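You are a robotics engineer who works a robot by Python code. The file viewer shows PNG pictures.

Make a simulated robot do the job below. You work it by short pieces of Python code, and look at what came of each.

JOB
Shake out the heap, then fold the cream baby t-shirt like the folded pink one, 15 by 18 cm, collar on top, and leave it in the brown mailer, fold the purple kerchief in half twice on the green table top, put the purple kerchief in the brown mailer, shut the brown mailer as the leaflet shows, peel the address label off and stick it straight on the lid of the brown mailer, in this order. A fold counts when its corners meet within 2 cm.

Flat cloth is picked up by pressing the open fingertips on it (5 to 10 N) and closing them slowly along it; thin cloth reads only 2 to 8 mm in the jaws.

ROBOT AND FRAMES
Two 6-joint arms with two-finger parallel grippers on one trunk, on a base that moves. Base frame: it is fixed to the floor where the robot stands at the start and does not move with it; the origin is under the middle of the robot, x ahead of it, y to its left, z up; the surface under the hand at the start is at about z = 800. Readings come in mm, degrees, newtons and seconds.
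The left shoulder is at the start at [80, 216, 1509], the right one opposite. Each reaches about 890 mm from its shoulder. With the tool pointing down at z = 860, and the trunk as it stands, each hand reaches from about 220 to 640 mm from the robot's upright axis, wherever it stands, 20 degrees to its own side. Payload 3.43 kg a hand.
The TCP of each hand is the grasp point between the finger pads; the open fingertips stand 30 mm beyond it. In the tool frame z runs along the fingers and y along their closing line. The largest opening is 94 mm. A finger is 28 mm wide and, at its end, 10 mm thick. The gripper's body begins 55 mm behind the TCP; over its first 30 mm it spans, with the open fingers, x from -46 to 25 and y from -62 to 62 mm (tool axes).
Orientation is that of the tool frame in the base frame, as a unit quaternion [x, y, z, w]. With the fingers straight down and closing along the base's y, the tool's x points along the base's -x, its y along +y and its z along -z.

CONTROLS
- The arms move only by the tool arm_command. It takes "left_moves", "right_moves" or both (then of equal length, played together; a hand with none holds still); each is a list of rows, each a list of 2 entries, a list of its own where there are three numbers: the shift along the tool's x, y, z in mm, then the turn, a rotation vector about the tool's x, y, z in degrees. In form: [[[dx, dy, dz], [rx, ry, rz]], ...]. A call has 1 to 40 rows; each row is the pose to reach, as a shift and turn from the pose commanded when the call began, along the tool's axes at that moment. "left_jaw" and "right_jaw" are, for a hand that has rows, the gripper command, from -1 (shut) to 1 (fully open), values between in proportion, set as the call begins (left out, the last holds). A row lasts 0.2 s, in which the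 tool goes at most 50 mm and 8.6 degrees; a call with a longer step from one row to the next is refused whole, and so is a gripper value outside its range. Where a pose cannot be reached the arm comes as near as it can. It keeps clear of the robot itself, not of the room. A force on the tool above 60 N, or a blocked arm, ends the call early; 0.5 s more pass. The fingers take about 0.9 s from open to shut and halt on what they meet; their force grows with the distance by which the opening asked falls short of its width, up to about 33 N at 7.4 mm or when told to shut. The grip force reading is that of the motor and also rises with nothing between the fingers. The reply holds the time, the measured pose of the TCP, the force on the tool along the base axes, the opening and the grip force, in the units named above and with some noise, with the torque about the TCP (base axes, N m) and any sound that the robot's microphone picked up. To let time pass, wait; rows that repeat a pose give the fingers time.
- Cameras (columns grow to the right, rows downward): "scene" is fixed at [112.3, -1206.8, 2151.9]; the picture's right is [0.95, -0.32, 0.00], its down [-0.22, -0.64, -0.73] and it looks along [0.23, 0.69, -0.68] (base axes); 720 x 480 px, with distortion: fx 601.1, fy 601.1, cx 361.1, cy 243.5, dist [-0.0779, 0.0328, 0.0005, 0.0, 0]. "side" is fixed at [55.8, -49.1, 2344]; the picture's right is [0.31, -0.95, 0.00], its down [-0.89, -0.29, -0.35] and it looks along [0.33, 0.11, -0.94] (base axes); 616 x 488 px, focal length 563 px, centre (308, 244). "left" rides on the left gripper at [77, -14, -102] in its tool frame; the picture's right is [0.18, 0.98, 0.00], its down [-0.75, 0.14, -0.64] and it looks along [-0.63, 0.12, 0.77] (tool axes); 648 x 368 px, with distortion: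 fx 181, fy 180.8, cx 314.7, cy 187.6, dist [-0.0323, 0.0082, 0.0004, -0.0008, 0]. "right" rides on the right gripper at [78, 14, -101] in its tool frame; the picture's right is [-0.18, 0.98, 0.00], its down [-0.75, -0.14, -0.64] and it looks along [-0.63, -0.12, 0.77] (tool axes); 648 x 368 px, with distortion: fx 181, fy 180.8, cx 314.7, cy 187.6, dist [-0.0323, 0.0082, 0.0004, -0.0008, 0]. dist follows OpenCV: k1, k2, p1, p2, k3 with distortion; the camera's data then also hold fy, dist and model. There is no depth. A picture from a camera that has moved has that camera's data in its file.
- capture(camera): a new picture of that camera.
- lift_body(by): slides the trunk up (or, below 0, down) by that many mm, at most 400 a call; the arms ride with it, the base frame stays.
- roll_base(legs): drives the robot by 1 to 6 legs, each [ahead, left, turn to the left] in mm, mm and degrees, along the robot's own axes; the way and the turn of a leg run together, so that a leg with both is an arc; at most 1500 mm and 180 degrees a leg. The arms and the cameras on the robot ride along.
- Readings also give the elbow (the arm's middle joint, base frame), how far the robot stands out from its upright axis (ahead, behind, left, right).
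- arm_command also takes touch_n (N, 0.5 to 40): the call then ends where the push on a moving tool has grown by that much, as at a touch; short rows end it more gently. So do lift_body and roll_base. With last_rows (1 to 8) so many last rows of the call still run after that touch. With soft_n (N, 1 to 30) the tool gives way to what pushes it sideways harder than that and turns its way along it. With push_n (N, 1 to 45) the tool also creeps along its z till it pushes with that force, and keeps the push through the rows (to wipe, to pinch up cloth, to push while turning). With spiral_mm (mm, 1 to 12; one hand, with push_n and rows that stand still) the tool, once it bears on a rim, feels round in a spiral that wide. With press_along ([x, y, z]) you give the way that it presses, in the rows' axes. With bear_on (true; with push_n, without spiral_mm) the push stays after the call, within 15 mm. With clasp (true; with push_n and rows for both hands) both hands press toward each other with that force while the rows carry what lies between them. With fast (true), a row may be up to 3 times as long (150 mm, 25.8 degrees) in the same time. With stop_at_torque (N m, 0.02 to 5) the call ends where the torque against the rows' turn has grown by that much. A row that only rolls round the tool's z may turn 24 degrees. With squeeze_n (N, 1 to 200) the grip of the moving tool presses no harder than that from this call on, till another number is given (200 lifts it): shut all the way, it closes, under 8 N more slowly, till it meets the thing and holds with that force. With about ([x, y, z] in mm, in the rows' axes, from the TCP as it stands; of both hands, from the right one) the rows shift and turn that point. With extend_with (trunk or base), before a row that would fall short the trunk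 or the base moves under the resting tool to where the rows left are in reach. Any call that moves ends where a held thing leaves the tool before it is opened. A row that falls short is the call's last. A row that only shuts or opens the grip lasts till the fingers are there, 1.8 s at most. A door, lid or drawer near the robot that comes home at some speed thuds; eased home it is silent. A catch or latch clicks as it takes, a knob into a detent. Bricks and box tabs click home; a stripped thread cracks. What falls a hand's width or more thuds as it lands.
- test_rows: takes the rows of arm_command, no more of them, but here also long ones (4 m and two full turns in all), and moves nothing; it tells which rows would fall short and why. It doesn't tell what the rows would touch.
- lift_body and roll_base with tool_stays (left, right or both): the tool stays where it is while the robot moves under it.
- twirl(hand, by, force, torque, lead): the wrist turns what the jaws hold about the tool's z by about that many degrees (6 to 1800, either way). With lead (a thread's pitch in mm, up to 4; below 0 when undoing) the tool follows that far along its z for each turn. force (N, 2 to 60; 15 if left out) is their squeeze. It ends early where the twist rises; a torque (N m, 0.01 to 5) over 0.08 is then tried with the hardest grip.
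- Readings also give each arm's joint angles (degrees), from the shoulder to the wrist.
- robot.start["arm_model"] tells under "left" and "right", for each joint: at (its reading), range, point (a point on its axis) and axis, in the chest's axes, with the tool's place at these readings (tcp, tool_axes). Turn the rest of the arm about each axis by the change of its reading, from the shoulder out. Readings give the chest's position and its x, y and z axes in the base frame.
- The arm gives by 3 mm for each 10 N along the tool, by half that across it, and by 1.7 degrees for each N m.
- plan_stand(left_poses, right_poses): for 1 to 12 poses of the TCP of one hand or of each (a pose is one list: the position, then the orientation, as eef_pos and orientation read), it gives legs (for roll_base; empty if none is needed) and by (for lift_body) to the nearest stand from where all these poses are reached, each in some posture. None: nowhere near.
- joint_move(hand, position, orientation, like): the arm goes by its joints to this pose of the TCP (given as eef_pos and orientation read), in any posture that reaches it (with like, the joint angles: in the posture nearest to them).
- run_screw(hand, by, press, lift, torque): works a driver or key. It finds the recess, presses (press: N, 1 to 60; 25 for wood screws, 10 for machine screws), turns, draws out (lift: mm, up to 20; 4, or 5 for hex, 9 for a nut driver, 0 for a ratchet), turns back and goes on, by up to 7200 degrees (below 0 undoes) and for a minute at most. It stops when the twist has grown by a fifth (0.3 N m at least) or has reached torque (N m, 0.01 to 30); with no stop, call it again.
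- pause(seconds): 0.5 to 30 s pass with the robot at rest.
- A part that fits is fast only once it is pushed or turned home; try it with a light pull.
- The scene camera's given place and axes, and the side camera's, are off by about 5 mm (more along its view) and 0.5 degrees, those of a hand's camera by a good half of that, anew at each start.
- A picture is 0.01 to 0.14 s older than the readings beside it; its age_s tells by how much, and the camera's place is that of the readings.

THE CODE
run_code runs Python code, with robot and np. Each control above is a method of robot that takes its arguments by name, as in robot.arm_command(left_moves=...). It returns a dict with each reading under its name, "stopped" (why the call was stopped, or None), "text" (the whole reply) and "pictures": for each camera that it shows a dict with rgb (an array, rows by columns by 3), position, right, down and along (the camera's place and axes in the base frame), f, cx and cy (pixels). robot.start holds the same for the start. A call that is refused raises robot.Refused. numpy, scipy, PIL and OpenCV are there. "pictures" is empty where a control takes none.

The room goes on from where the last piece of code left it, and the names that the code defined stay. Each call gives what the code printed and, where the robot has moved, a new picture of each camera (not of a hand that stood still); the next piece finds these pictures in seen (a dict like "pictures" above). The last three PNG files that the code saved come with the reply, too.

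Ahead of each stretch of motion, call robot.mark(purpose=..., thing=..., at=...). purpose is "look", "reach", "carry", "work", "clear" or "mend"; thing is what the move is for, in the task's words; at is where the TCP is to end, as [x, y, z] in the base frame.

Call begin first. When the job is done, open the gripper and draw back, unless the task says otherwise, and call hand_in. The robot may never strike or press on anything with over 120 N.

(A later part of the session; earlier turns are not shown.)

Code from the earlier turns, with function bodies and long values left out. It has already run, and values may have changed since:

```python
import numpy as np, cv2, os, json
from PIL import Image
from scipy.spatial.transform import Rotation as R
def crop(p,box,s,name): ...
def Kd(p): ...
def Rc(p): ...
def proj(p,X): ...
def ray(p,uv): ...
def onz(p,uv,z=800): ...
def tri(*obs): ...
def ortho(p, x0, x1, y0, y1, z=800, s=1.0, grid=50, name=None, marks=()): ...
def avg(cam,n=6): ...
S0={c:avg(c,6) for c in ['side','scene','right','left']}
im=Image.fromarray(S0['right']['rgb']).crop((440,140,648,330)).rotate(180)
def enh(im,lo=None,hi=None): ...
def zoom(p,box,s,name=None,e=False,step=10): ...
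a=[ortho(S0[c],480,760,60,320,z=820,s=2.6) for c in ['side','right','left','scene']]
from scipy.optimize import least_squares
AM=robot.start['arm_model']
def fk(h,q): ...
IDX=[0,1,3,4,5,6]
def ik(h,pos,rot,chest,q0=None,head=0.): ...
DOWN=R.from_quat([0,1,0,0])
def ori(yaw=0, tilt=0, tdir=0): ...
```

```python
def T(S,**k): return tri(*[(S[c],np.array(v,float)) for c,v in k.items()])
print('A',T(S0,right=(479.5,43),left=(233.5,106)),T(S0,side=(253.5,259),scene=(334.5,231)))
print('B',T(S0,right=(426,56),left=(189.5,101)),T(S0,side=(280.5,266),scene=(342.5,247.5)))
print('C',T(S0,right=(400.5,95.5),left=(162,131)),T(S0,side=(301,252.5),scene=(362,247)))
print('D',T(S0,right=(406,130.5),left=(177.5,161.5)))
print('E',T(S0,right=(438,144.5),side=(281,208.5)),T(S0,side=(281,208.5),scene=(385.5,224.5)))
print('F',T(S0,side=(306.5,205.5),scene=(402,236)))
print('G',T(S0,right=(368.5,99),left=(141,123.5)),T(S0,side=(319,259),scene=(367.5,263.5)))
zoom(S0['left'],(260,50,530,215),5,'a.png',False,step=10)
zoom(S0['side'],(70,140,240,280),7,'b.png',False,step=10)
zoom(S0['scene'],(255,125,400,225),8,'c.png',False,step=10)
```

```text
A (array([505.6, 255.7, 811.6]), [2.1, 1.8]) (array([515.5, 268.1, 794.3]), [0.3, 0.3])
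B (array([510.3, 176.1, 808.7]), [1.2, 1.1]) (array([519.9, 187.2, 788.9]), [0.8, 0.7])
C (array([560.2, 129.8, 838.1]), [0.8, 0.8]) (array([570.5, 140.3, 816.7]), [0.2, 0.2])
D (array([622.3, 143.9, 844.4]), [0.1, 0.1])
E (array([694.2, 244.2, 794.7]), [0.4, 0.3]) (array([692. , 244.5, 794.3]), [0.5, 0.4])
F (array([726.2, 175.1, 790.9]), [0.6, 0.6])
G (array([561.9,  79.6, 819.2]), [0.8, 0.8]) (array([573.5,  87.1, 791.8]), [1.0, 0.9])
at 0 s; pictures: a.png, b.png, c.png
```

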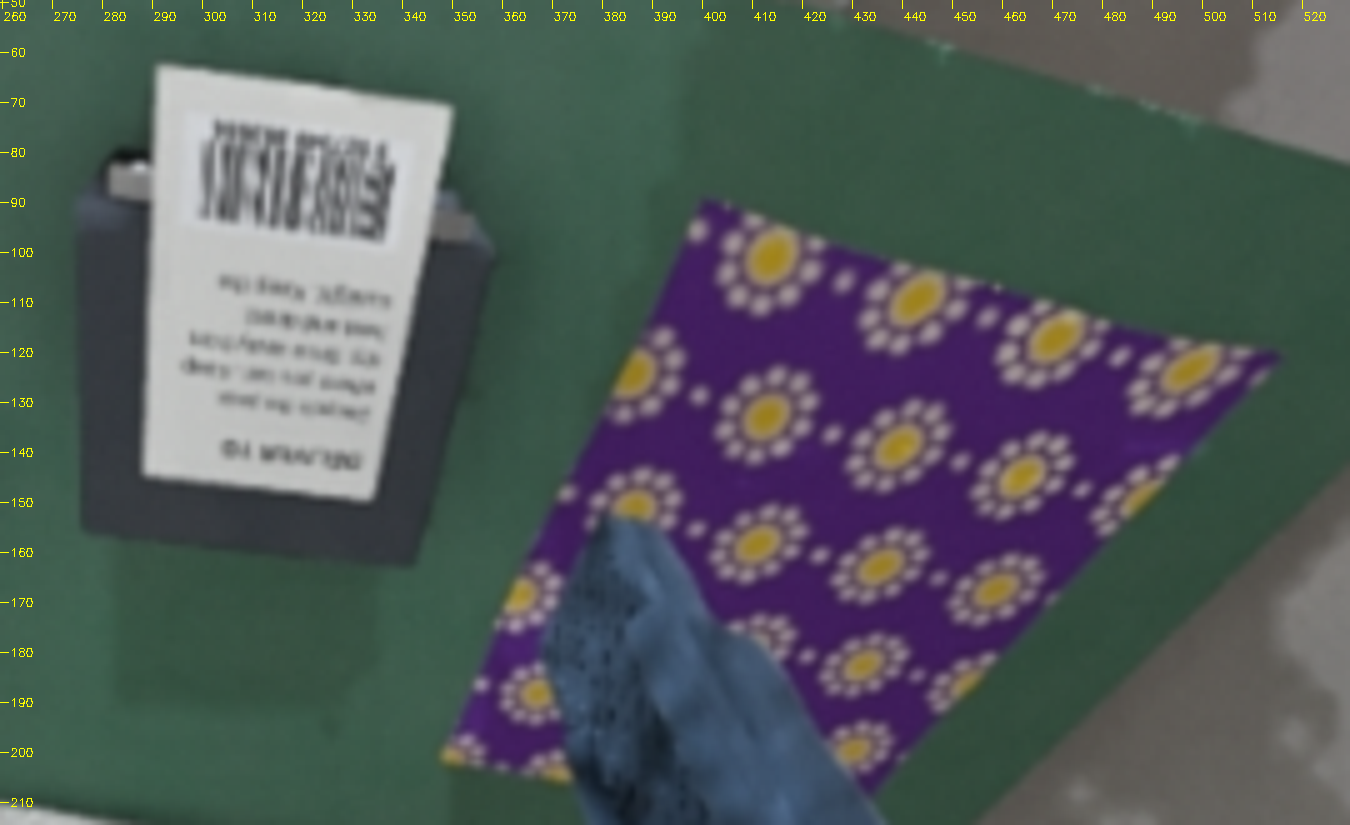

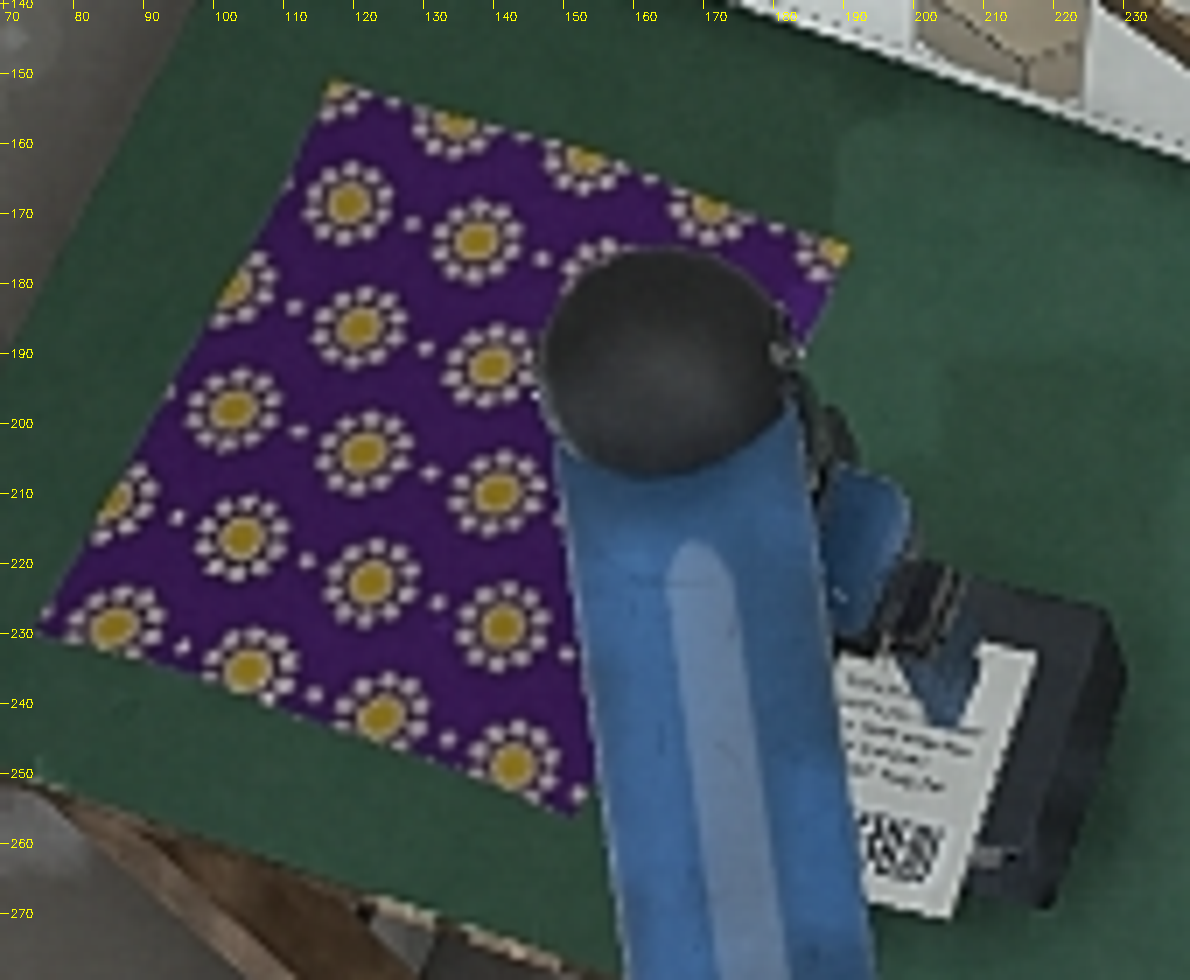

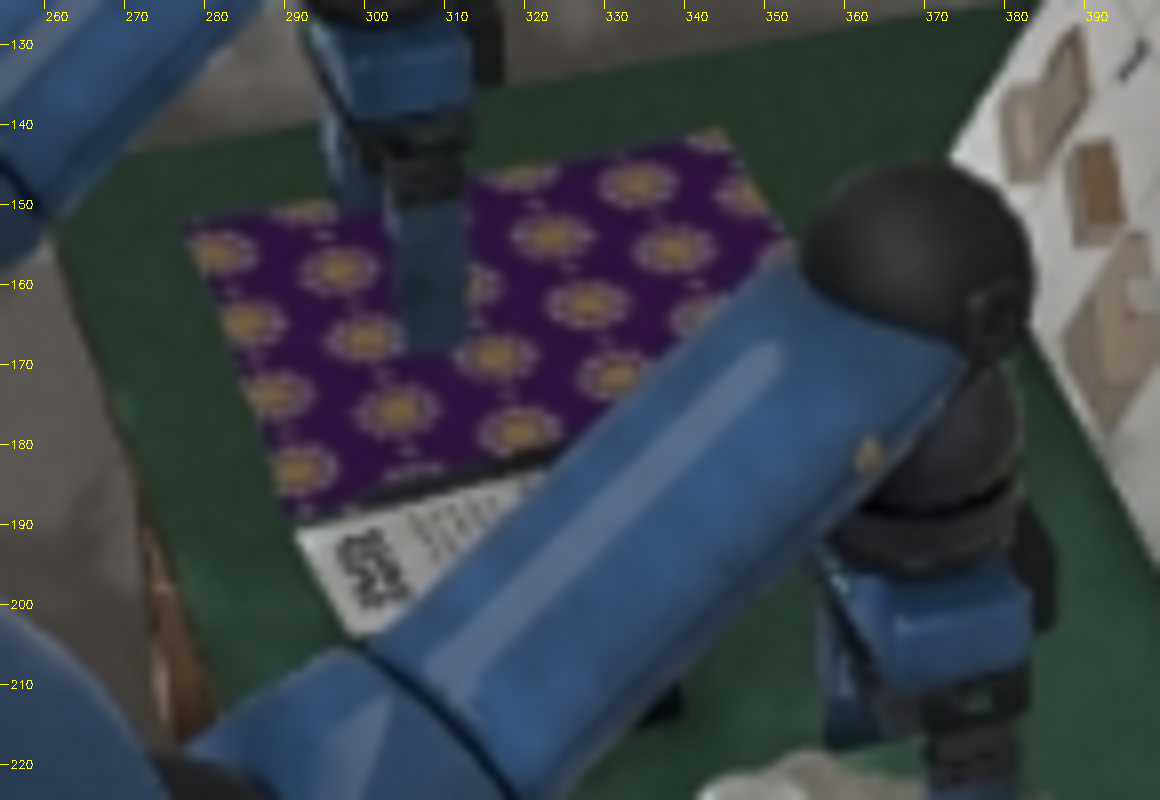

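```python
zoom(S0['right'],(0,15,290,235),4.6,'a.png',True,step=10)
zoom(S0['side'],(380,195,575,375),6.5,'b.png',True,step=10)
zoom(S0['scene'],(335,212,500,425),6,'c.png',True,step=10)
```

```text
at 0 s; pictures: a.png, b.png, c.png
```

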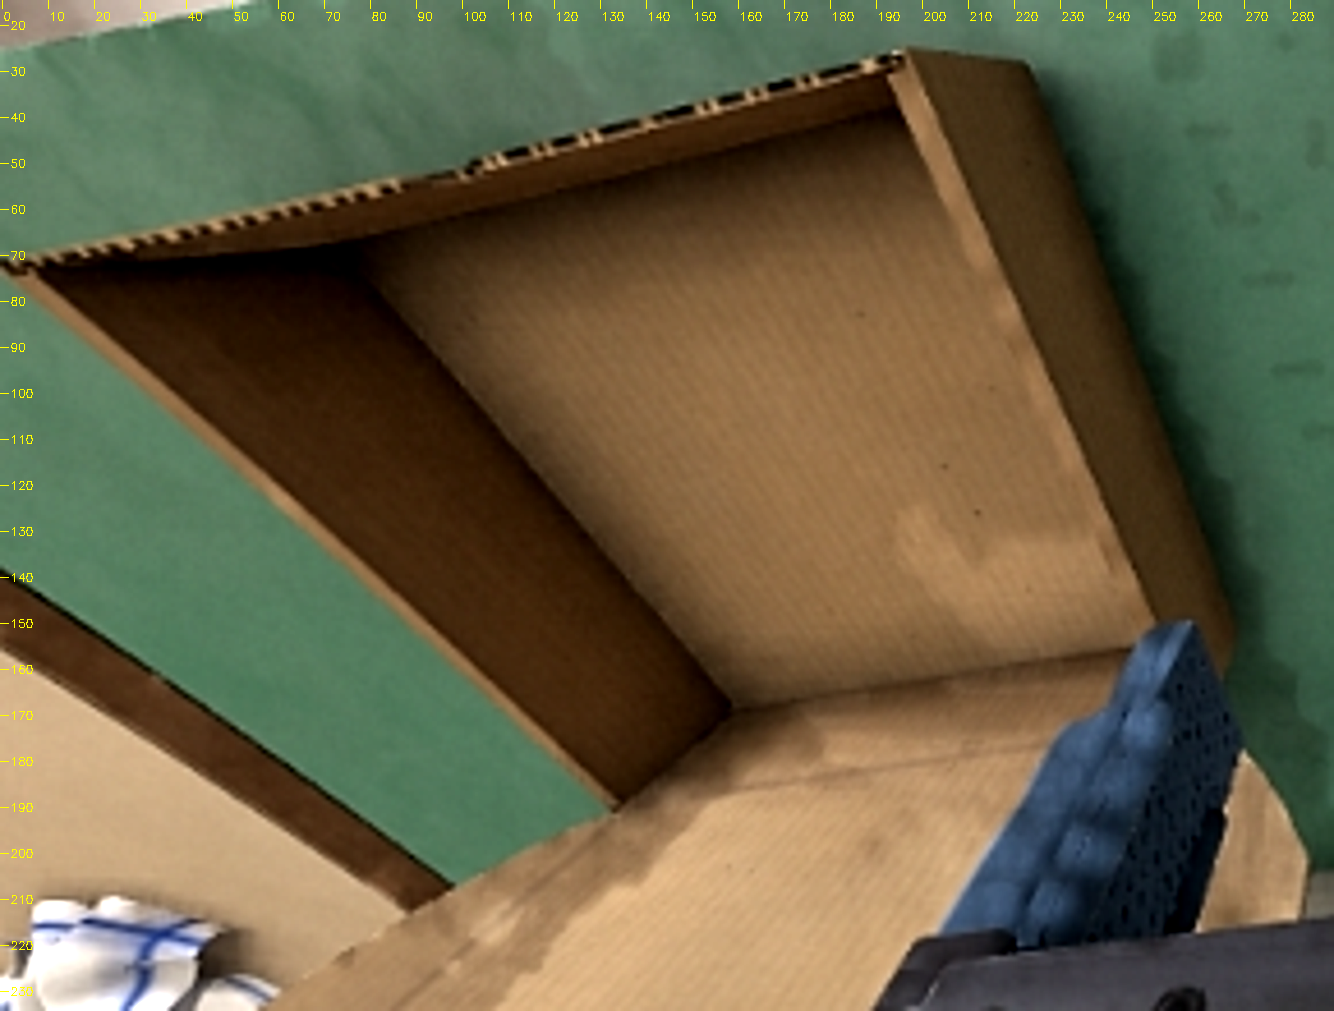

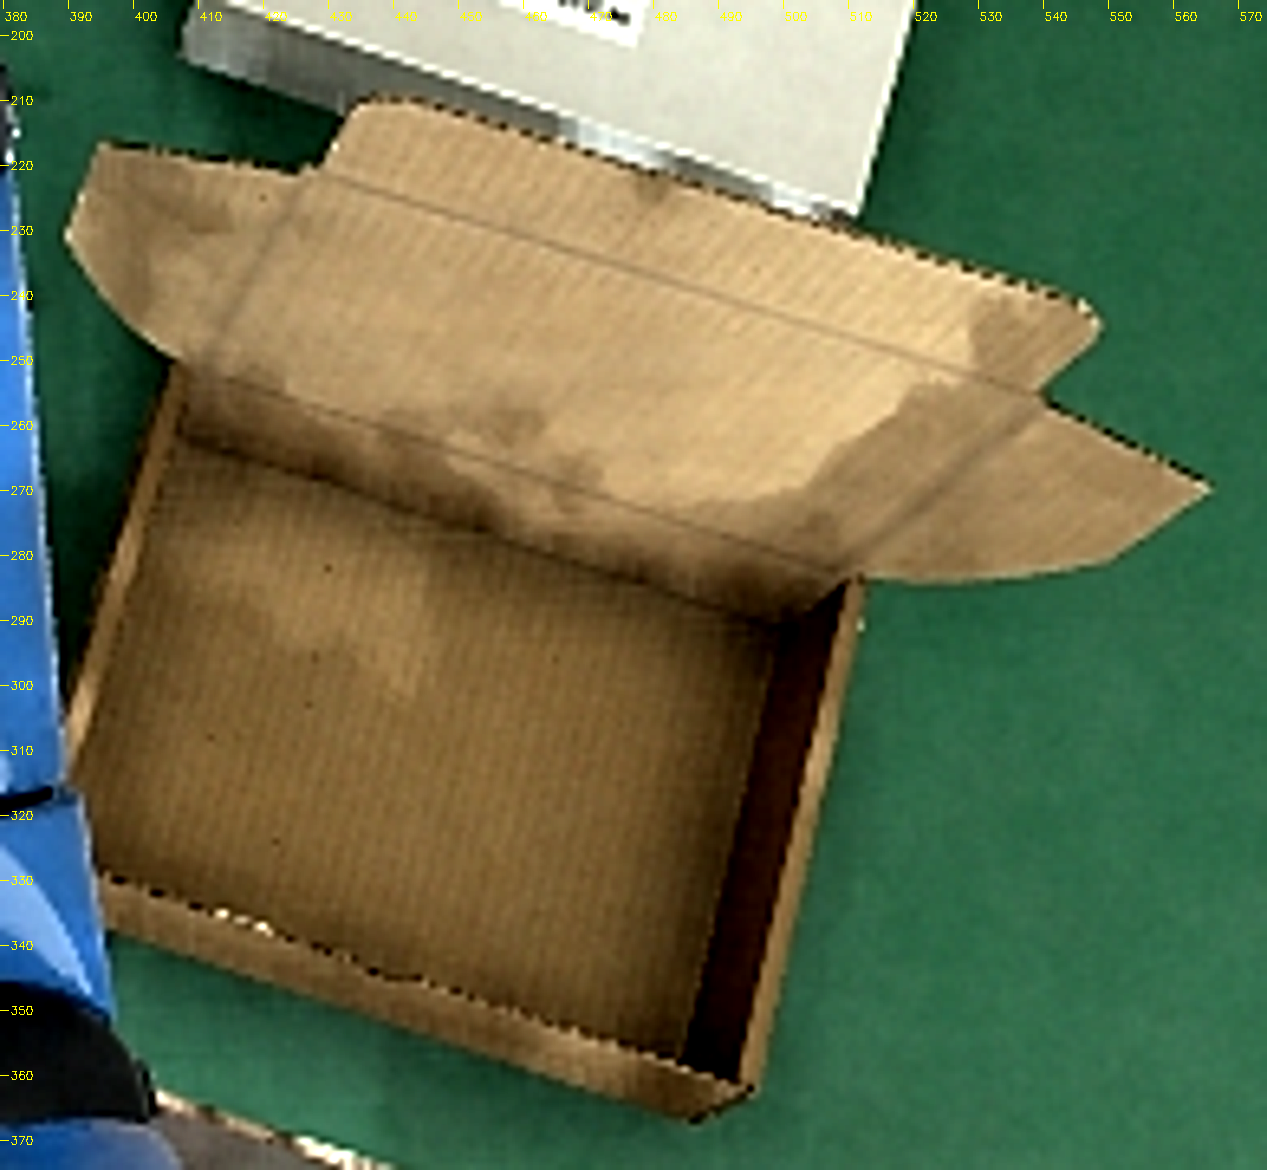

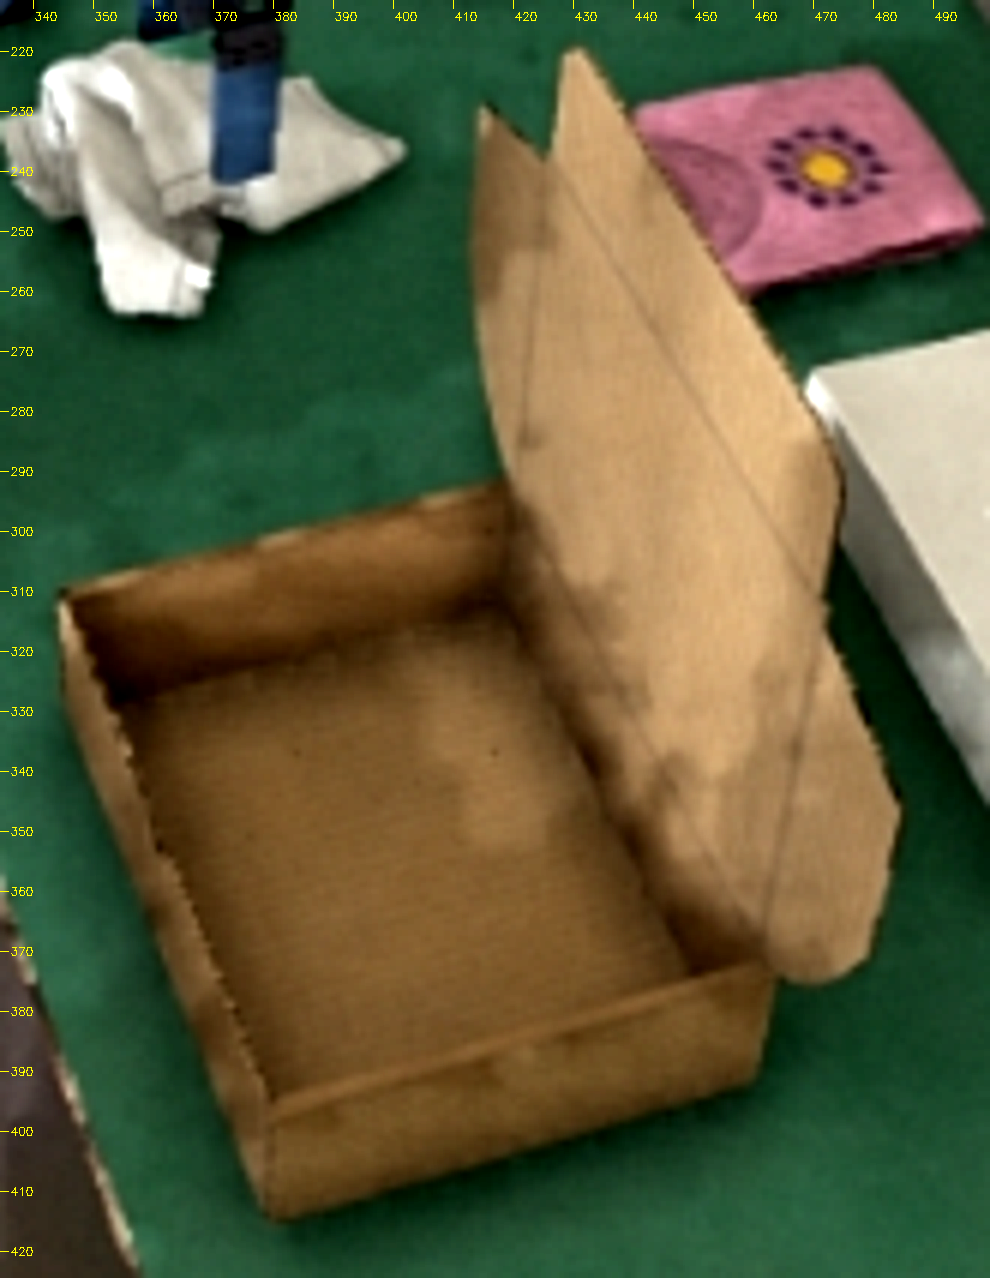

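```python
def corr(p,d):
    q=dict(p); M=Rc(p); M2=R.from_rotvec(np.radians(d[3:])).as_matrix()@M
    q['position']=p['position']+M.T@d[:3]; q['right'],q['down'],q['along']=M2; return q
OBS=[] # (zprior or None, [(cam, raw picture, uv)])
def ob(z=None,S=None,**k):
    S=S or S0
    OBS.append((z,[(c,S[c],np.array(v,float)) for c,v in k.items()]))
for l,s,c in zip([(413.5,101),(443.2,109.5),(470.8,117),(497.5,123),(412.5,133),(439,139),(463.8,144.8),(411,158.3),(432,182.5),(430.3,199.5)],
  [(143,248.7),(124,241.8),(105,235),(86,228.8),(141.4,229),(122.4,222.6),(104,216.4),(140.6,210),(121,186.2),(119.3,168.5)],
  [(291.5,183),(288.5,173.8),(285,164.8),(282,156),(304.2,175.8),(300,166.8),(296.7,158.3),(316.3,169),(323.2,154),(334,147.5)]):
    ob(802,left=l,side=s,scene=c)
ob(803,right=(204.8,115.9),side=(430,282),scene=(417,336.8))
ob(803,right=(186.7,82.7),side=(412,308),scene=(384,336.8))
ob(None,left=(290.7,62.5),side=(205.3,270.6),scene=(298.8,204.3))
ob(None,left=(288,144.5),side=(217.6,232.6))
ob(None,right=(479.5,43),left=(233.5,106),side=(253.5,259),scene=(334.3,231))
ob(None,right=(426,56),left=(189.5,101),side=(280.5,266),scene=(342.5,247.5))
ob(None,right=(400.5,95.5),left=(162,131),side=(301,252.5),scene=(362,247))
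ob(None,right=(406,130.5),left=(177.5,161.5),side=(303,229.5))
ob(None,right=(438,144.5),side=(281,208.5),scene=(385.5,224.5))
ob(None,right=(197,25),scene=(344.3,309.5))
ob(None,right=(-1,72),side=(495.7,362),scene=(380,397.5))
ob(803,right=(158.5,168.3),side=(499,290.5))
ob(800,side=(486.5,367.3),scene=(380,414.8))
ob(None,side=(394.7,216.5),scene=(415,229))
ob(None,side=(566,269.7),scene=(484.5,346))
CAMS=['side','scene','left','right']; COR={c:np.zeros(6) for c in CAMS}
def bundle():
    global COR
    X0=np.array([tri(*[(p,uv) for c,p,uv in o])[0] for z,o in OBS])
    def f(v):
        d={c:v[6*i:6*i+6] for i,c in enumerate(CAMS)}; X=v[25:].reshape(-1,3); r=[]
        for c in CAMS:
            k=1 if c in('side','scene') else .55
            r+=list(d[c]/(k*np.array([4,4,8,.4,.4,.4])))
        r.append(v[24]/ZS)
        for (z,o),x in zip(OBS,X):
            for c,p,uv in o: r+=list((proj(corr(p,d[c]),x)-uv)/(.35 if z else .7))
            if z: r.append((x[2]-z-v[24])/.8)
        return np.array(r)
    s=least_squares(f,np.r_[np.zeros(25),X0.ravel()],loss='soft_l1')
    COR={c:s.x[6*i:6*i+6] for i,c in enumerate(CAMS)}
    print({c:v.round(2) for c,v in COR.items()},'dz',s.x[24],'cost',s.cost,len(s.fun))
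    return s.x[25:].reshape(-1,3)
ZS=5
X=bundle(); print(X.round(1))
def C(S): return {c:corr(p,COR[c]) for c,p in S.items()}
S=C(S0)
print('F',T(S,side=(306.5,205.5),scene=(402,236)))
print('G',T(S,side=(319,259),scene=(367.5,263.5),right=(368.5,99)))
print('label near left',T(S,left=(350,70.8),scene=(291.3,190.8)))
print('lid top L',T(S,side=(428,221.5),scene=(426,238.5)),'R',T(S,side=(539.5,255.5),scene=(471.5,314)))
print('tuck top L',T(S,side=(436,210),scene=(430,219.5)),'R',T(S,side=(548,243),scene=(475,291)))
```

```text
{'side': array([ 0.63,  0.48, -6.49,  0.35, -0.2 , -0.21]), 'scene': array([-0.35,  2.51, -2.15, -0.24,  0.24, -0.89]), 'left': array([-1.75,  0.1 , -1.19,  0.11,  0.03, -0.13]), 'right': array([ 9.74, -0.83,  4.83,  0.18, -0.06,  1.49])} dz 12.099395428409123 cost 213.1040134519416 183
[[ 434.2  570.6  814.2]
 [ 437.   632.2  814.1]
 [ 439.   693.3  814.2]
 [ 439.4  754.3  814.2]
 [ 489.7  599.7  814. ]
 [ 490.9  660.7  814.1]
 [ 492.5  720.8  814.1]
 [ 544.3  626.6  814. ]
 [ 597.8  714.1  813.9]
 [ 651.2  744.   813.9]
 [ 576.3 -248.2  815.8]
 [ 484.4 -219.1  821.1]
 [ 410.8  356.1  881.8]
 [ 524.6  363.2  883.4]
 [ 504.3  253.9  812.6]
 [ 508.3  175.3  811.3]
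 [ 557.8  130.6  841.3]
 [ 618.2  145.4  850.1]
 [ 675.9  231.6  816.7]
 [ 423.3 -138.9  875.7]
 [ 424.5 -445.7  877. ]
 [ 636.4 -432.8  814.3]
 [ 405.3 -446.3  811.8]
 [ 637.7  -89.8 1071.2]
 [ 628.1 -512.1 1074.5]]
F (array([710.1, 162.2, 810.8]), [0.2, 0.2])
G (array([561. ,  80.3, 810.5]), [1.4, 1.1, 3.0])
label near left (array([404.9, 432. , 886.3]), [0.4, 0.1])
lid top L (array([ 634.2, -167.9, 1104. ]), [0.3, 0.3]) R (array([ 630.7, -437.4, 1101.8]), [0.6, 0.6])
tuck top L (array([ 637.9, -172.5, 1170.4]), [0.2, 0.2]) R (array([ 634.8, -429.5, 1169.4]), [0.6, 0.6])
at 0 s; pictures: none, as the robot has not moved
```

```python
def resid(X):
    for i,((z,o),x) in enumerate(zip(OBS,X)):
        print(i,x.round(),{c:(proj(corr(p,COR[c]),x)-uv).round(1).tolist() for c,p,uv in o})
resid(X)
for uv in [(204.8,115.9),(186.7,82.7),(212,126),(215,99)]: print('r',onz(S0['right'],uv,803).round())
for uv in [(430,282),(412,308),(422,324),(465,296)]: print('s',onz(S0['side'],uv,803).round())
for uv in [(417,336.8),(384,336.8)]: print('c',onz(S0['scene'],uv,803).round())
```

```text
0 [434. 571. 814.] {'left': [0.0, -0.1], 'side': [-0.0, -0.1], 'scene': [0.2, 0.1]}
1 [437. 632. 814.] {'left': [-0.1, -0.1], 'side': [-0.2, -0.2], 'scene': [-0.0, -0.1]}
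2 [439. 693. 814.] {'left': [-0.0, -0.0], 'side': [-0.1, 0.0], 'scene': [0.2, 0.1]}
3 [439. 754. 814.] {'left': [-0.0, 0.3], 'side': [-0.0, 0.1], 'scene': [-0.4, 0.4]}
4 [490. 600. 814.] {'left': [-0.0, -0.1], 'side': [0.1, -0.2], 'scene': [-0.0, -0.1]}
5 [491. 661. 814.] {'left': [0.2, -0.1], 'side': [0.2, -0.0], 'scene': [0.3, -0.0]}
6 [492. 721. 814.] {'left': [0.1, -0.1], 'side': [0.1, -0.1], 'scene': [0.1, -0.0]}
7 [544. 627. 814.] {'left': [-0.1, 0.0], 'side': [-0.1, 0.0], 'scene': [-0.2, -0.2]}
8 [598. 714. 814.] {'left': [-0.0, 0.2], 'side': [0.0, 0.2], 'scene': [-0.1, -0.1]}
9 [651. 744. 814.] {'left': [-0.1, 0.2], 'side': [0.0, 0.2], 'scene': [-0.1, -0.2]}
10 [ 576. -248.  816.] {'right': [1.2, 17.8], 'side': [0.2, 5.0], 'scene': [-4.4, 0.5]}
11 [ 484. -219.  821.] {'right': [4.9, 0.2], 'side': [0.5, 5.9], 'scene': [-5.7, 0.3]}
12 [411. 356. 882.] {'left': [-0.1, 0.0], 'side': [-0.1, -0.0], 'scene': [-0.1, 0.1]}
13 [525. 363. 883.] {'left': [0.0, 0.0], 'side': [0.0, 0.0]}
14 [504. 254. 813.] {'right': [0.2, -1.7], 'left': [0.1, 1.0], 'side': [0.7, -0.3], 'scene': [0.8, 1.4]}
15 [508. 175. 811.] {'right': [-0.2, -2.2], 'left': [0.1, 0.3], 'side': [0.0, -0.4], 'scene': [0.9, -0.1]}
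16 [558. 131. 841.] {'right': [-0.5, 0.1], 'left': [0.0, -1.1], 'side': [-0.4, -1.4], 'scene': [0.0, -1.1]}
17 [618. 145. 850.] {'right': [-0.2, 0.2], 'left': [-0.1, -0.0], 'side': [-0.8, 0.2]}
18 [676. 232. 817.] {'right': [-0.5, -0.0], 'side': [-0.3, -0.1], 'scene': [-0.3, -0.4]}
19 [ 423. -139.  876.] {'right': [0.0, -0.3], 'scene': [3.8, -0.0]}
20 [ 424. -446.  877.] {'right': [-0.1, -0.6], 'side': [-0.3, -5.3], 'scene': [7.5, 0.3]}
21 [ 636. -433.  814.] {'right': [-6.6, 0.0], 'side': [-0.3, -3.5]}
22 [ 405. -446.  812.] {'side': [0.1, 0.1], 'scene': [0.0, -0.3]}
23 [ 638.  -90. 1071.] {'side': [-0.1, 0.2], 'scene': [0.2, -0.1]}
24 [ 628. -512. 1075.] {'side': [-0.1, 0.2], 'scene': [0.2, -0.1]}
r [ 536. -244.  803.]
r [ 474. -243.  803.]
r [ 558. -241.  803.]
r [ 510. -207.  803.]
s [ 605. -236.  803.]
s [ 515. -206.  803.]
s [ 480. -243.  803.]
s [ 596. -339.  803.]
c [ 603. -248.  803.]
c [ 514. -218.  803.]
at 0 s; pictures: none, as the robot has not moved
```

```python
del OBS[10:12]
ob(803,side=(430,282),scene=(417,336.8))
ob(803,right=(215,99),side=(412,308),scene=(384,336.8))
ob(803,right=(186.7,82.7),side=(422,324))
X=bundle(); resid(X)
S=C(S0)
print('F',T(S,side=(306.5,205.5),scene=(402,236)))
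print('G',T(S,side=(319,259),scene=(367.5,263.5),right=(368.5,99)))
print('label near left',T(S,left=(350,70.8),scene=(291.3,190.8)))
print('lid top L',T(S,side=(428,221.5),scene=(426,238.5)),'R',T(S,side=(539.5,255.5),scene=(471.5,314)))
print('tuck top L',T(S,side=(436,210),scene=(430,219.5)),'R',T(S,side=(548,243),scene=(475,291)))
```

```text
{'side': array([ 0.06,  0.43,  1.33,  0.2 , -0.13,  0.  ]), 'scene': array([-2.55, -0.68,  2.1 , -0.11,  0.02, -0.33]), 'left': array([ 1.11, -0.72,  8.69,  0.06, -0.03, -0.05]), 'right': array([-1.51,  2.2 , -1.77, -0.04, -0.21,  0.26])} dz -0.1647058100466833 cost 21.02943304007208 186
0 [440. 577. 802.] {'left': [0.1, 0.0], 'side': [-0.0, 0.0], 'scene': [0.2, 0.2]}
1 [442. 639. 802.] {'left': [-0.2, -0.0], 'side': [-0.2, -0.1], 'scene': [-0.1, -0.1]}
2 [444. 701. 802.] {'left': [-0.1, -0.0], 'side': [-0.2, 0.1], 'scene': [0.1, -0.1]}
3 [444. 762. 802.] {'left': [-0.1, 0.2], 'side': [-0.2, 0.2], 'scene': [-0.5, 0.2]}
4 [495. 606. 802.] {'left': [0.1, -0.1], 'side': [0.1, -0.1], 'scene': [-0.0, 0.0]}
5 [496. 668. 802.] {'left': [0.2, -0.1], 'side': [0.1, -0.0], 'scene': [0.4, -0.0]}
6 [498. 728. 802.] {'left': [0.0, -0.1], 'side': [0.1, -0.1], 'scene': [0.1, -0.1]}
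7 [550. 634. 802.] {'left': [-0.0, 0.0], 'side': [0.0, -0.0], 'scene': [-0.0, -0.0]}
8 [604. 722. 802.] {'left': [0.1, 0.1], 'side': [0.1, 0.1], 'scene': [0.1, 0.0]}
9 [658. 752. 802.] {'left': [0.1, 0.1], 'side': [0.1, 0.1], 'scene': [0.0, -0.0]}
10 [416. 360. 873.] {'left': [-0.0, 0.1], 'side': [0.0, 0.1], 'scene': [-0.2, -0.0]}
11 [529. 367. 876.] {'left': [0.0, 0.1], 'side': [0.0, 0.3]}
12 [507. 259. 809.] {'right': [-0.0, -0.2], 'left': [-0.0, 0.8], 'side': [-0.0, 0.0], 'scene': [-0.4, 0.3]}
13 [513. 179. 803.] {'right': [0.1, 0.2], 'left': [-0.0, -0.1], 'side': [-0.1, 0.2], 'scene': [0.1, -0.0]}
14 [563. 133. 831.] {'right': [0.2, 0.9], 'left': [-0.0, -1.9], 'side': [0.1, -0.4], 'scene': [-0.4, 0.1]}
15 [626. 147. 839.] {'right': [0.2, 0.1], 'left': [0.1, 0.1], 'side': [0.3, 0.5]}
16 [684. 235. 810.] {'right': [-0.0, -0.8], 'side': [0.4, -0.6], 'scene': [0.1, -0.2]}
17 [ 417. -144.  882.] {'right': [-0.0, 0.0], 'scene': [-0.0, 0.0]}
18 [ 415. -443.  883.] {'right': [0.1, -0.1], 'side': [0.1, 0.5], 'scene': [0.5, -0.4]}
19 [ 634. -434.  803.] {'right': [0.9, -0.0], 'side': [0.3, 0.9]}
20 [ 415. -443.  800.] {'side': [-0.2, -0.2], 'scene': [-0.0, 0.4]}
21 [ 643.  -85. 1067.] {'side': [-0.0, 0.1], 'scene': [0.1, -0.0]}
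22 [ 636. -507. 1070.] {'side': [0.0, -0.1], 'scene': [-0.1, 0.1]}
23 [ 600. -241.  803.] {'side': [0.2, 0.0], 'scene': [-0.1, -0.2]}
24 [ 512. -210.  802.] {'right': [-0.3, 0.0], 'side': [-0.1, -0.4], 'scene': [-0.1, -0.1]}
25 [ 476. -248.  802.] {'right': [-0.3, 0.0], 'side': [-0.3, -0.3]}
F (array([717.3, 167.4, 803.9]), [0.0, 0.0])
G (array([565.5,  81.1, 805.1]), [0.6, 0.3, 0.7])
label near left (array([409.9, 436. , 876.7]), [0.3, 0.1])
lid top L (array([ 639.8, -163.4, 1100. ]), [0.2, 0.2]) R (array([ 637.7, -432.5, 1097.7]), [0.3, 0.3])
tuck top L (array([ 642.9, -167.9, 1166.9]), [0.3, 0.2]) R (array([ 641.1, -424.5, 1165.9]), [0.3, 0.3])
at 0 s; pictures: none, as the robot has not moved
```

```python
from scipy.interpolate import PchipInterpolator
from scipy.spatial.transform import RotationSpline, Slerp
ST=dict(robot.start)
def upd(r,show=True):
    for k,v in r.items():
        if k not in('pictures','text'): ST[k]=v
    if show:
        s='t=%.1f stop=%s'%(r.get('time',0),r.get('stopped'))
        for h in('left','right'):
            if h+'_eef_pos' in r: s+='\n %s %s F%s w=%.1f g=%.1f q=%s'%(h[0],np.round(r[h+'_eef_pos'],1),np.round(r[h+'_force'],1),r[h+'_gripper_width'],r[h+'_grip_force'],np.round(r[h+'_joint angles']))
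        print(s)
        for l in r['text'].split('\n'):
            if any(w in l.lower() for w in('sound','short','click','thud','heard','left the')): print('  !',l)
    return r
def pose(h): return np.array(ST[h+'_eef_pos'],float),R.from_quat(ST[h+'_orientation'])
def sample(W,step=40,ast=7.5,ease=True,lin=False,n=None):
    # W: hand -> list of (pos,rot) incl. start, equal lengths
    m=len(next(iter(W.values()))); c=[0]
    for i in range(1,m):
        c.append(c[-1]+max(1e-3,max(max(np.linalg.norm(np.subtract(w[i][0],w[i-1][0]))/step,np.degrees((w[i][1]*w[i-1][1].inv()).magnitude())/ast) for w in W.values())))
    c=np.array(c); u=np.linspace(0,c[-1],600); D={}
    for h,w in W.items():
        P=np.array([p for p,_ in w],float)
        pp=np.stack([np.interp(u,c,P[:,k]) for k in range(3)],1) if lin or m<3 else PchipInterpolator(c,P)(u)
        D[h]=(pp,Slerp(c,R.concatenate([r for _,r in w]))(np.clip(u,0,c[-1])))
    ds=np.max([np.maximum(np.linalg.norm(np.diff(p,axis=0),axis=1)/step,np.degrees((r[1:]*r[:-1].inv()).magnitude())/ast) for p,r in D.values()],0)
    s=np.r_[0,np.cumsum(ds+1e-9)]
    N=n or max(1,int(np.ceil(s[-1]+(1 if ease and s[-1]>1.5 else 0))))
    w=np.ones(N)
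    if ease and N>2: w[0]=w[-1]=.5
    t=np.cumsum(w)/w.sum()*s[-1]; uu=np.clip(np.interp(t,s,u),0,c[-1])
    return {h:[(np.array([np.interp(x,u,p[:,k]) for k in range(3)]),Slerp(u,r)(x)) for x in uu] for h,(p,r) in D.items()}
def torows(h,ps,off=0):
    p0,r0=pose(h); p0=p0+r0.apply([0,0,off])
    return [[r0.inv().apply(p-p0).round(2).tolist(),np.degrees((r0.inv()*r).as_rotvec()).round(2).tolist()] for p,r in ps]
def jaw(w): return float(np.clip(w/47.-1,-1,1))
def play(Pz,lw=None,rw=None,test=True,dry=False,off=0,**kw):
    a={h+'_moves':torows(h,ps,off) for h,ps in Pz.items()}
    if test or dry:
        t=robot.test_rows(**a)
        if dry: print(len(next(iter(a.values()))),'rows',t['text']); return t
        if not okrows(t): print('NOT RUN:',t['text']); raise RuntimeError('rows fall short')
    if lw is not None: a['left_jaw']=jaw(lw)
    if rw is not None: a['right_jaw']=jaw(rw)
    return upd(robot.arm_command(**a,**kw))
def go(l=None,r=None,step=40,ast=7.5,ease=True,lin=False,n=None,hold=0,**kw):
    W={}
    for h,w in(('left',l),('right',r)):
        if w is None: continue
        L=[pose(h)]
        for x in w: L.append((np.array(x[0],float),x[1]) if isinstance(x[1],R) else (np.array(x,float),L[-1][1]))
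        W[h]=L
    Pz=sample(W,step,ast,ease,lin,n)
    for h in Pz: Pz[h]+= [Pz[h][-1]]*hold
    return play(Pz,**kw)
t=go(r=[(535,-16,1000)],dry=True); print({k:v for k,v in t.items()})
t=go(r=[(835,-16,900)],dry=True); print({k:v for k,v in t.items()})
for dz in (0,-80,-140):
    ch=np.array([100,100,1508.4+dz]); print('trunk',dz)
    for h,p,o in [('left',(760,300,830),ori()),('left',(760,200,830),ori(0,15)),('left',(720,50,830),ori(0,15)),('right',(400,0,830),ori()),('right',(400,0,950),ori()),('right',(400,0,1000),ori(0,15)),('right',(560,-30,1250),ori(0,70)),('right',(560,-30,1300),ori(0,80))]:
        q,e,pts=ik(h,p,o,ch); print(h,p,q.round(),round(e,1),pts[3].round())
```

```text
3 rows every row is in reach
{'stopped': None, 'text': 'every row is in reach', 'every row is in reach': '', 'pictures': {}}
10 rows right hand would fall short: row 5, 6, 7, 8, 9, 10 (row 5: the arm is stretched; short by 28.0 mm and 0.0 degrees; no clear posture reaches the last pose from here; it does with the base 141.0 mm ahead and 141.0 to the left and the trunk moved by -300.0; with extend_with the robot looks for a place from which the rows are in reach)
{'stopped': None, 'text': 'right hand would fall short: row 5, 6, 7, 8, 9, 10 (row 5: the arm is stretched; short by 28.0 mm and 0.0 degrees; no clear posture reaches the last pose from here; it does with the base 141.0 mm ahead and 141.0 to the left and the trunk moved by -300.0; with extend_with the robot looks for a place from which the rows are in reach)', 'right hand would fall short': 'row 5, 6, 7, 8, 9, 10 (row 5: the arm is stretched; short by 28.0 mm and 0.0 degrees; no clear posture reaches the last pose from here; it does with the base 141.0 mm ahead and 141.0 to the left and the trunk moved by -300.0; with extend_with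 the robot looks for a place from which the rows are in reach)', 'pictures': {}}
trunk 0
left (760, 300, 830) [ -2.  43.   0.  12.   0. -47.   2.] 52.7 [ 455.  308. 1270.]
left (760, 200, 830) [-12.  41.   0.  12.  -5. -35.  16.] 34.3 [ 441.  259. 1261.]
left (720, 50, 830) [-28.  42.   0.  12. -10. -36.  35.] 43.8 [ 417.  188. 1264.]
right (400, 0, 830) [-28. -14.   0.  90.  -0. -76.  28.] 0.0 [ 135. -139. 1148.]
right (400, 0, 950) [-28. -17.   0. 114.  -0. -97.  28.] 0.0 [ 117. -149. 1151.]
right (400, 0, 1000) [-35. -24.   0. 127.  -8. -91.  34.] 0.0 [  86. -181. 1163.]
right (560, -30, 1250) [-25. -16.   0. 145. -26. -63.  21.] 0.0 [ 121. -143. 1150.]
right (560, -30, 1300) [-26. -16.   0. 147. -32. -56.  24.] 3.9 [ 124. -143. 1150.]
trunk -80
left (760, 300, 830) [ -2.  50.   0.  12.   0. -60.   2.] 13.4 [ 480.  307. 1222.]
left (760, 200, 830) [-12.  38.   0.  34.  -4. -57.  14.] 0.0 [ 424.  262. 1164.]
left (720, 50, 830) [-29.  48.   0.  12. -10. -48.  34.] 0.4 [ 439.  174. 1215.]
right (400, 0, 830) [-28. -17.   0. 107.  -0. -90.  28.] 0.0 [ 119. -148. 1071.]
right (400, 0, 950) [ -28.  -15.    0.  127.   -0. -112.   28.] 0.0 [ 127. -143. 1069.]
right (400, 0, 1000) [ -35.  -20.    0.  140.   -9. -106.   31.] 0.0 [ 104. -168. 1076.]
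right (560, -30, 1250) [-28.  -3.   0. 147. -31. -78.  17.] 31.1 [ 197. -106. 1065.]
right (560, -30, 1300) [-31.  -2.   0. 147. -39. -68.  20.] 42.2 [ 203. -102. 1065.]
trunk -140
left (760, 300, 830) [ -2.  43.   0.  36.   0. -79.   2.] 0.0 [ 455.  308. 1130.]
left (760, 200, 830) [-12.  32.   0.  55.  -3. -72.  13.] 0.0 [ 399.  267. 1082.]
left (720, 50, 830) [-29.  36.   0.  48.  -8. -71.  30.] 0.0 [ 393.  199. 1097.]
right (400, 0, 830) [ -28.  -17.    0.  118.   -0. -101.   28.] 0.0 [ 118. -148. 1011.]
right (400, 0, 950) [ -28.  -16.    0.  137.   -0. -115.   28.] 24.1 [ 121. -146. 1010.]
right (400, 0, 1000) [ -35.  -17.    0.  147.  -10. -115.   29.] 12.0 [ 122. -156. 1011.]
right (560, -30, 1250) [-30.  15.   0. 147. -35. -97.   9.] 49.2 [ 289.  -52. 1027.]
right (560, -30, 1300) [-33.  17.   0. 147. -42. -88.   9.] 58.2 [ 297.  -38. 1032.]
at 0 s; pictures: scene, side
```

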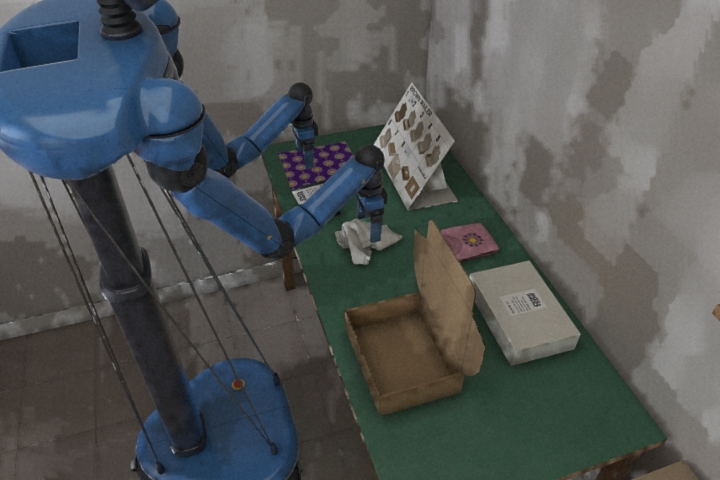

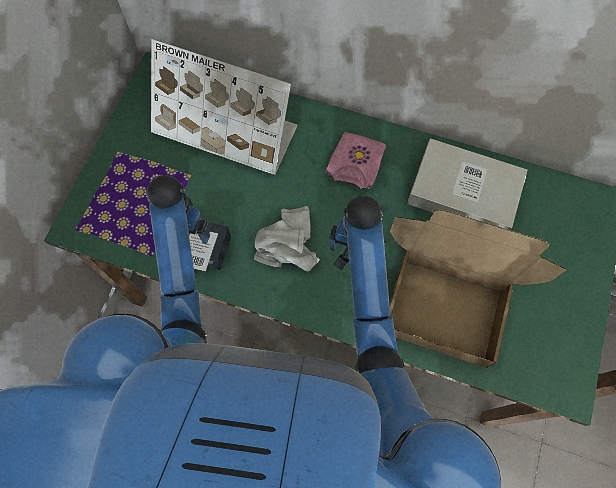

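```python
def okrows(t): return t['text'].startswith('every row is in reach')
def snap(cams=('side','scene','left','right'),n=3):
    global S,SR
    SR={c:avg(c,n) for c in cams}; S=C(SR); return S
robot.mark(purpose='reach',thing='cream baby t-shirt',at=[555,84,945])
upd(robot.roll_base(legs=[[20,100,0]]))
upd(robot.lift_body(by=-130))
print(ST['robot x, y, heading'],ST['chest position'])
snap()
zoom(S['right'],(240,20,648,250),3.4,'a.png',True,step=20)
```

```text
t=1.8 stop=None
 l [ 478.5  501.6 1052.4] F[-1.2 -0.4 -1. ] w=94.1 g=0.1 q=[  26.   13.    0.  102.    0. -114.  -26.]
 r [ 555.5   87.4 1072.8] F[-0.5  0.3  0.4] w=94.1 g=0.1 q=[ -24.   25.    0.   86.   -0. -112.   24.]
t=3.9 stop=None
 l [478.  498.2 924.5] F[-1.1 -0.5 -2. ] w=94.1 g=0.1 q=[  26.   13.    0.  102.    0. -114.  -26.]
 r [555.   84.1 943.7] F[-0.5  0.4 -0.3] w=94.1 g=0.1 q=[ -24.   25.    0.   86.   -0. -112.   24.]
[22.0, 99.3, 0.1] [20.0, 98.9, 1378.5]
at 4 s; pictures: scene, right, left, side, a.png
```

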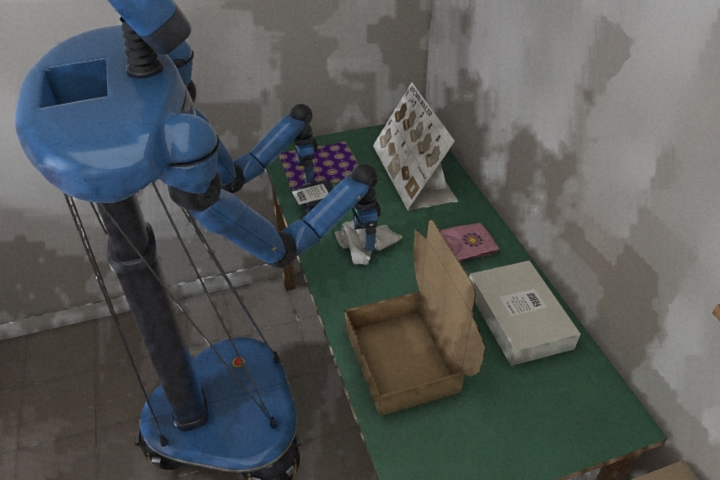

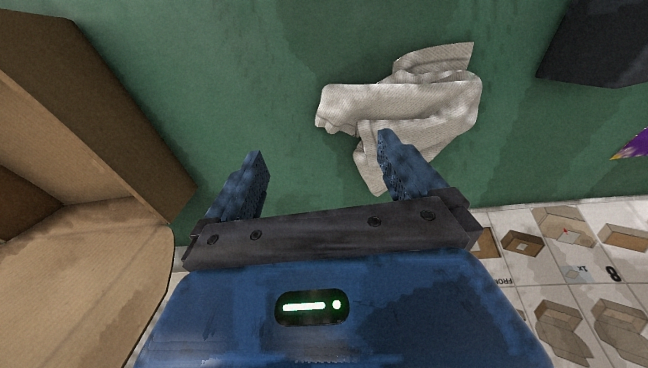

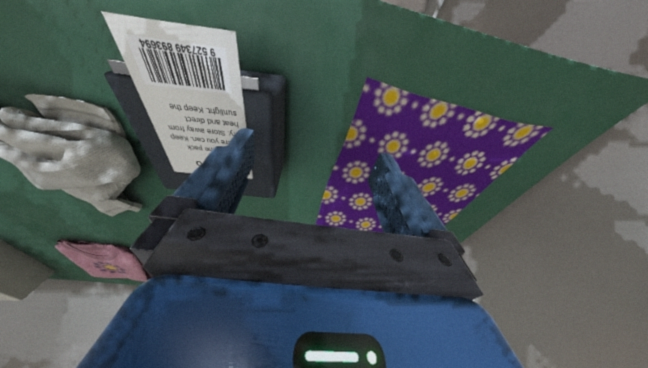

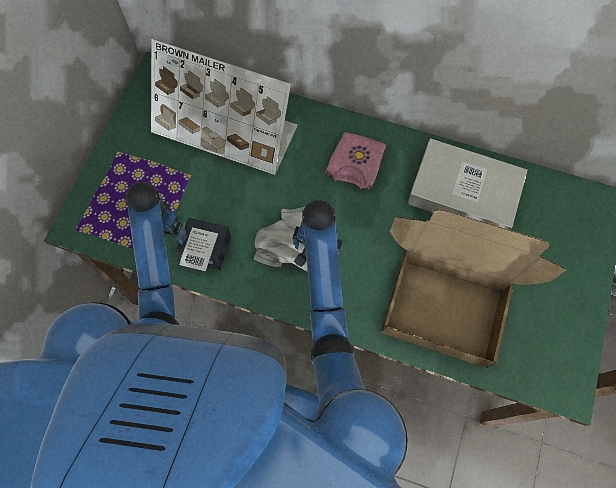

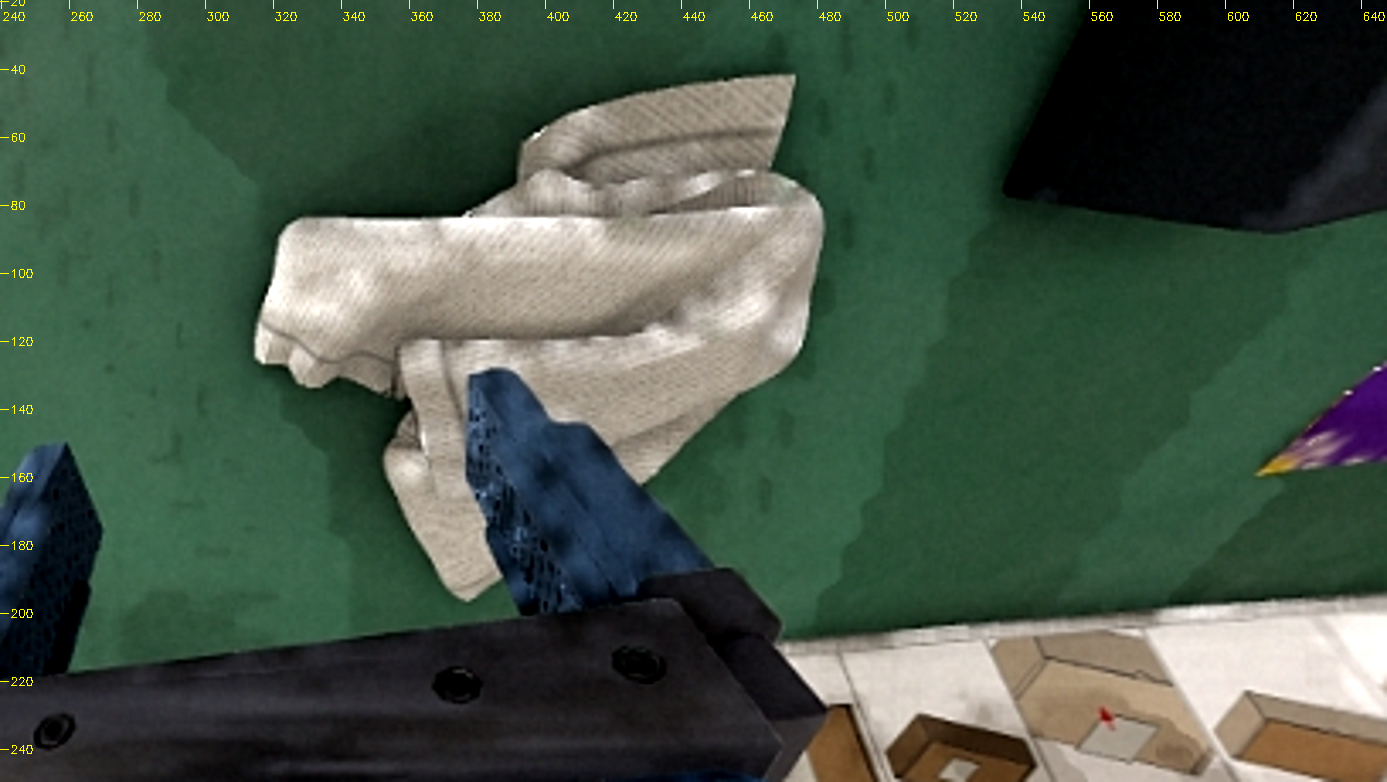

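```python
S1=dict(S); S1R=dict(SR)
zoom(S['right'],(305,70,400,200),9,'a.png',True,step=10)
zoom(S['left'],(0,80,160,225),7,'b.png',True,step=10)
Sa=C(S0)
for nm,a,b,c in [('G',(315,125),(319,259),(367.5,263.5)),('knee',(324,85),(307.5,271),(353,263.5)),('bump',(332,133),(314,251.5),(369,258)),('sh',(353,153),(309.5,237.5),(378.5,250))]:
    print(nm,tri((S['right'],np.array(a)),(Sa['side'],np.array(b)),(Sa['scene'],np.array(c))))
```

```text
G (array([566.6,  80.6, 805.8]), [1.3, 0.2, 0.7])
knee (array([523.2, 100.6, 800.3]), [0.5, 0.3, 0.3])
bump (array([581. , 101.4, 808. ]), [1.4, 0.9, 1.3])
sh (array([620.6, 128.3, 805.3]), [1.0, 0.6, 0.5])
at 4 s; pictures: a.png, b.png
```

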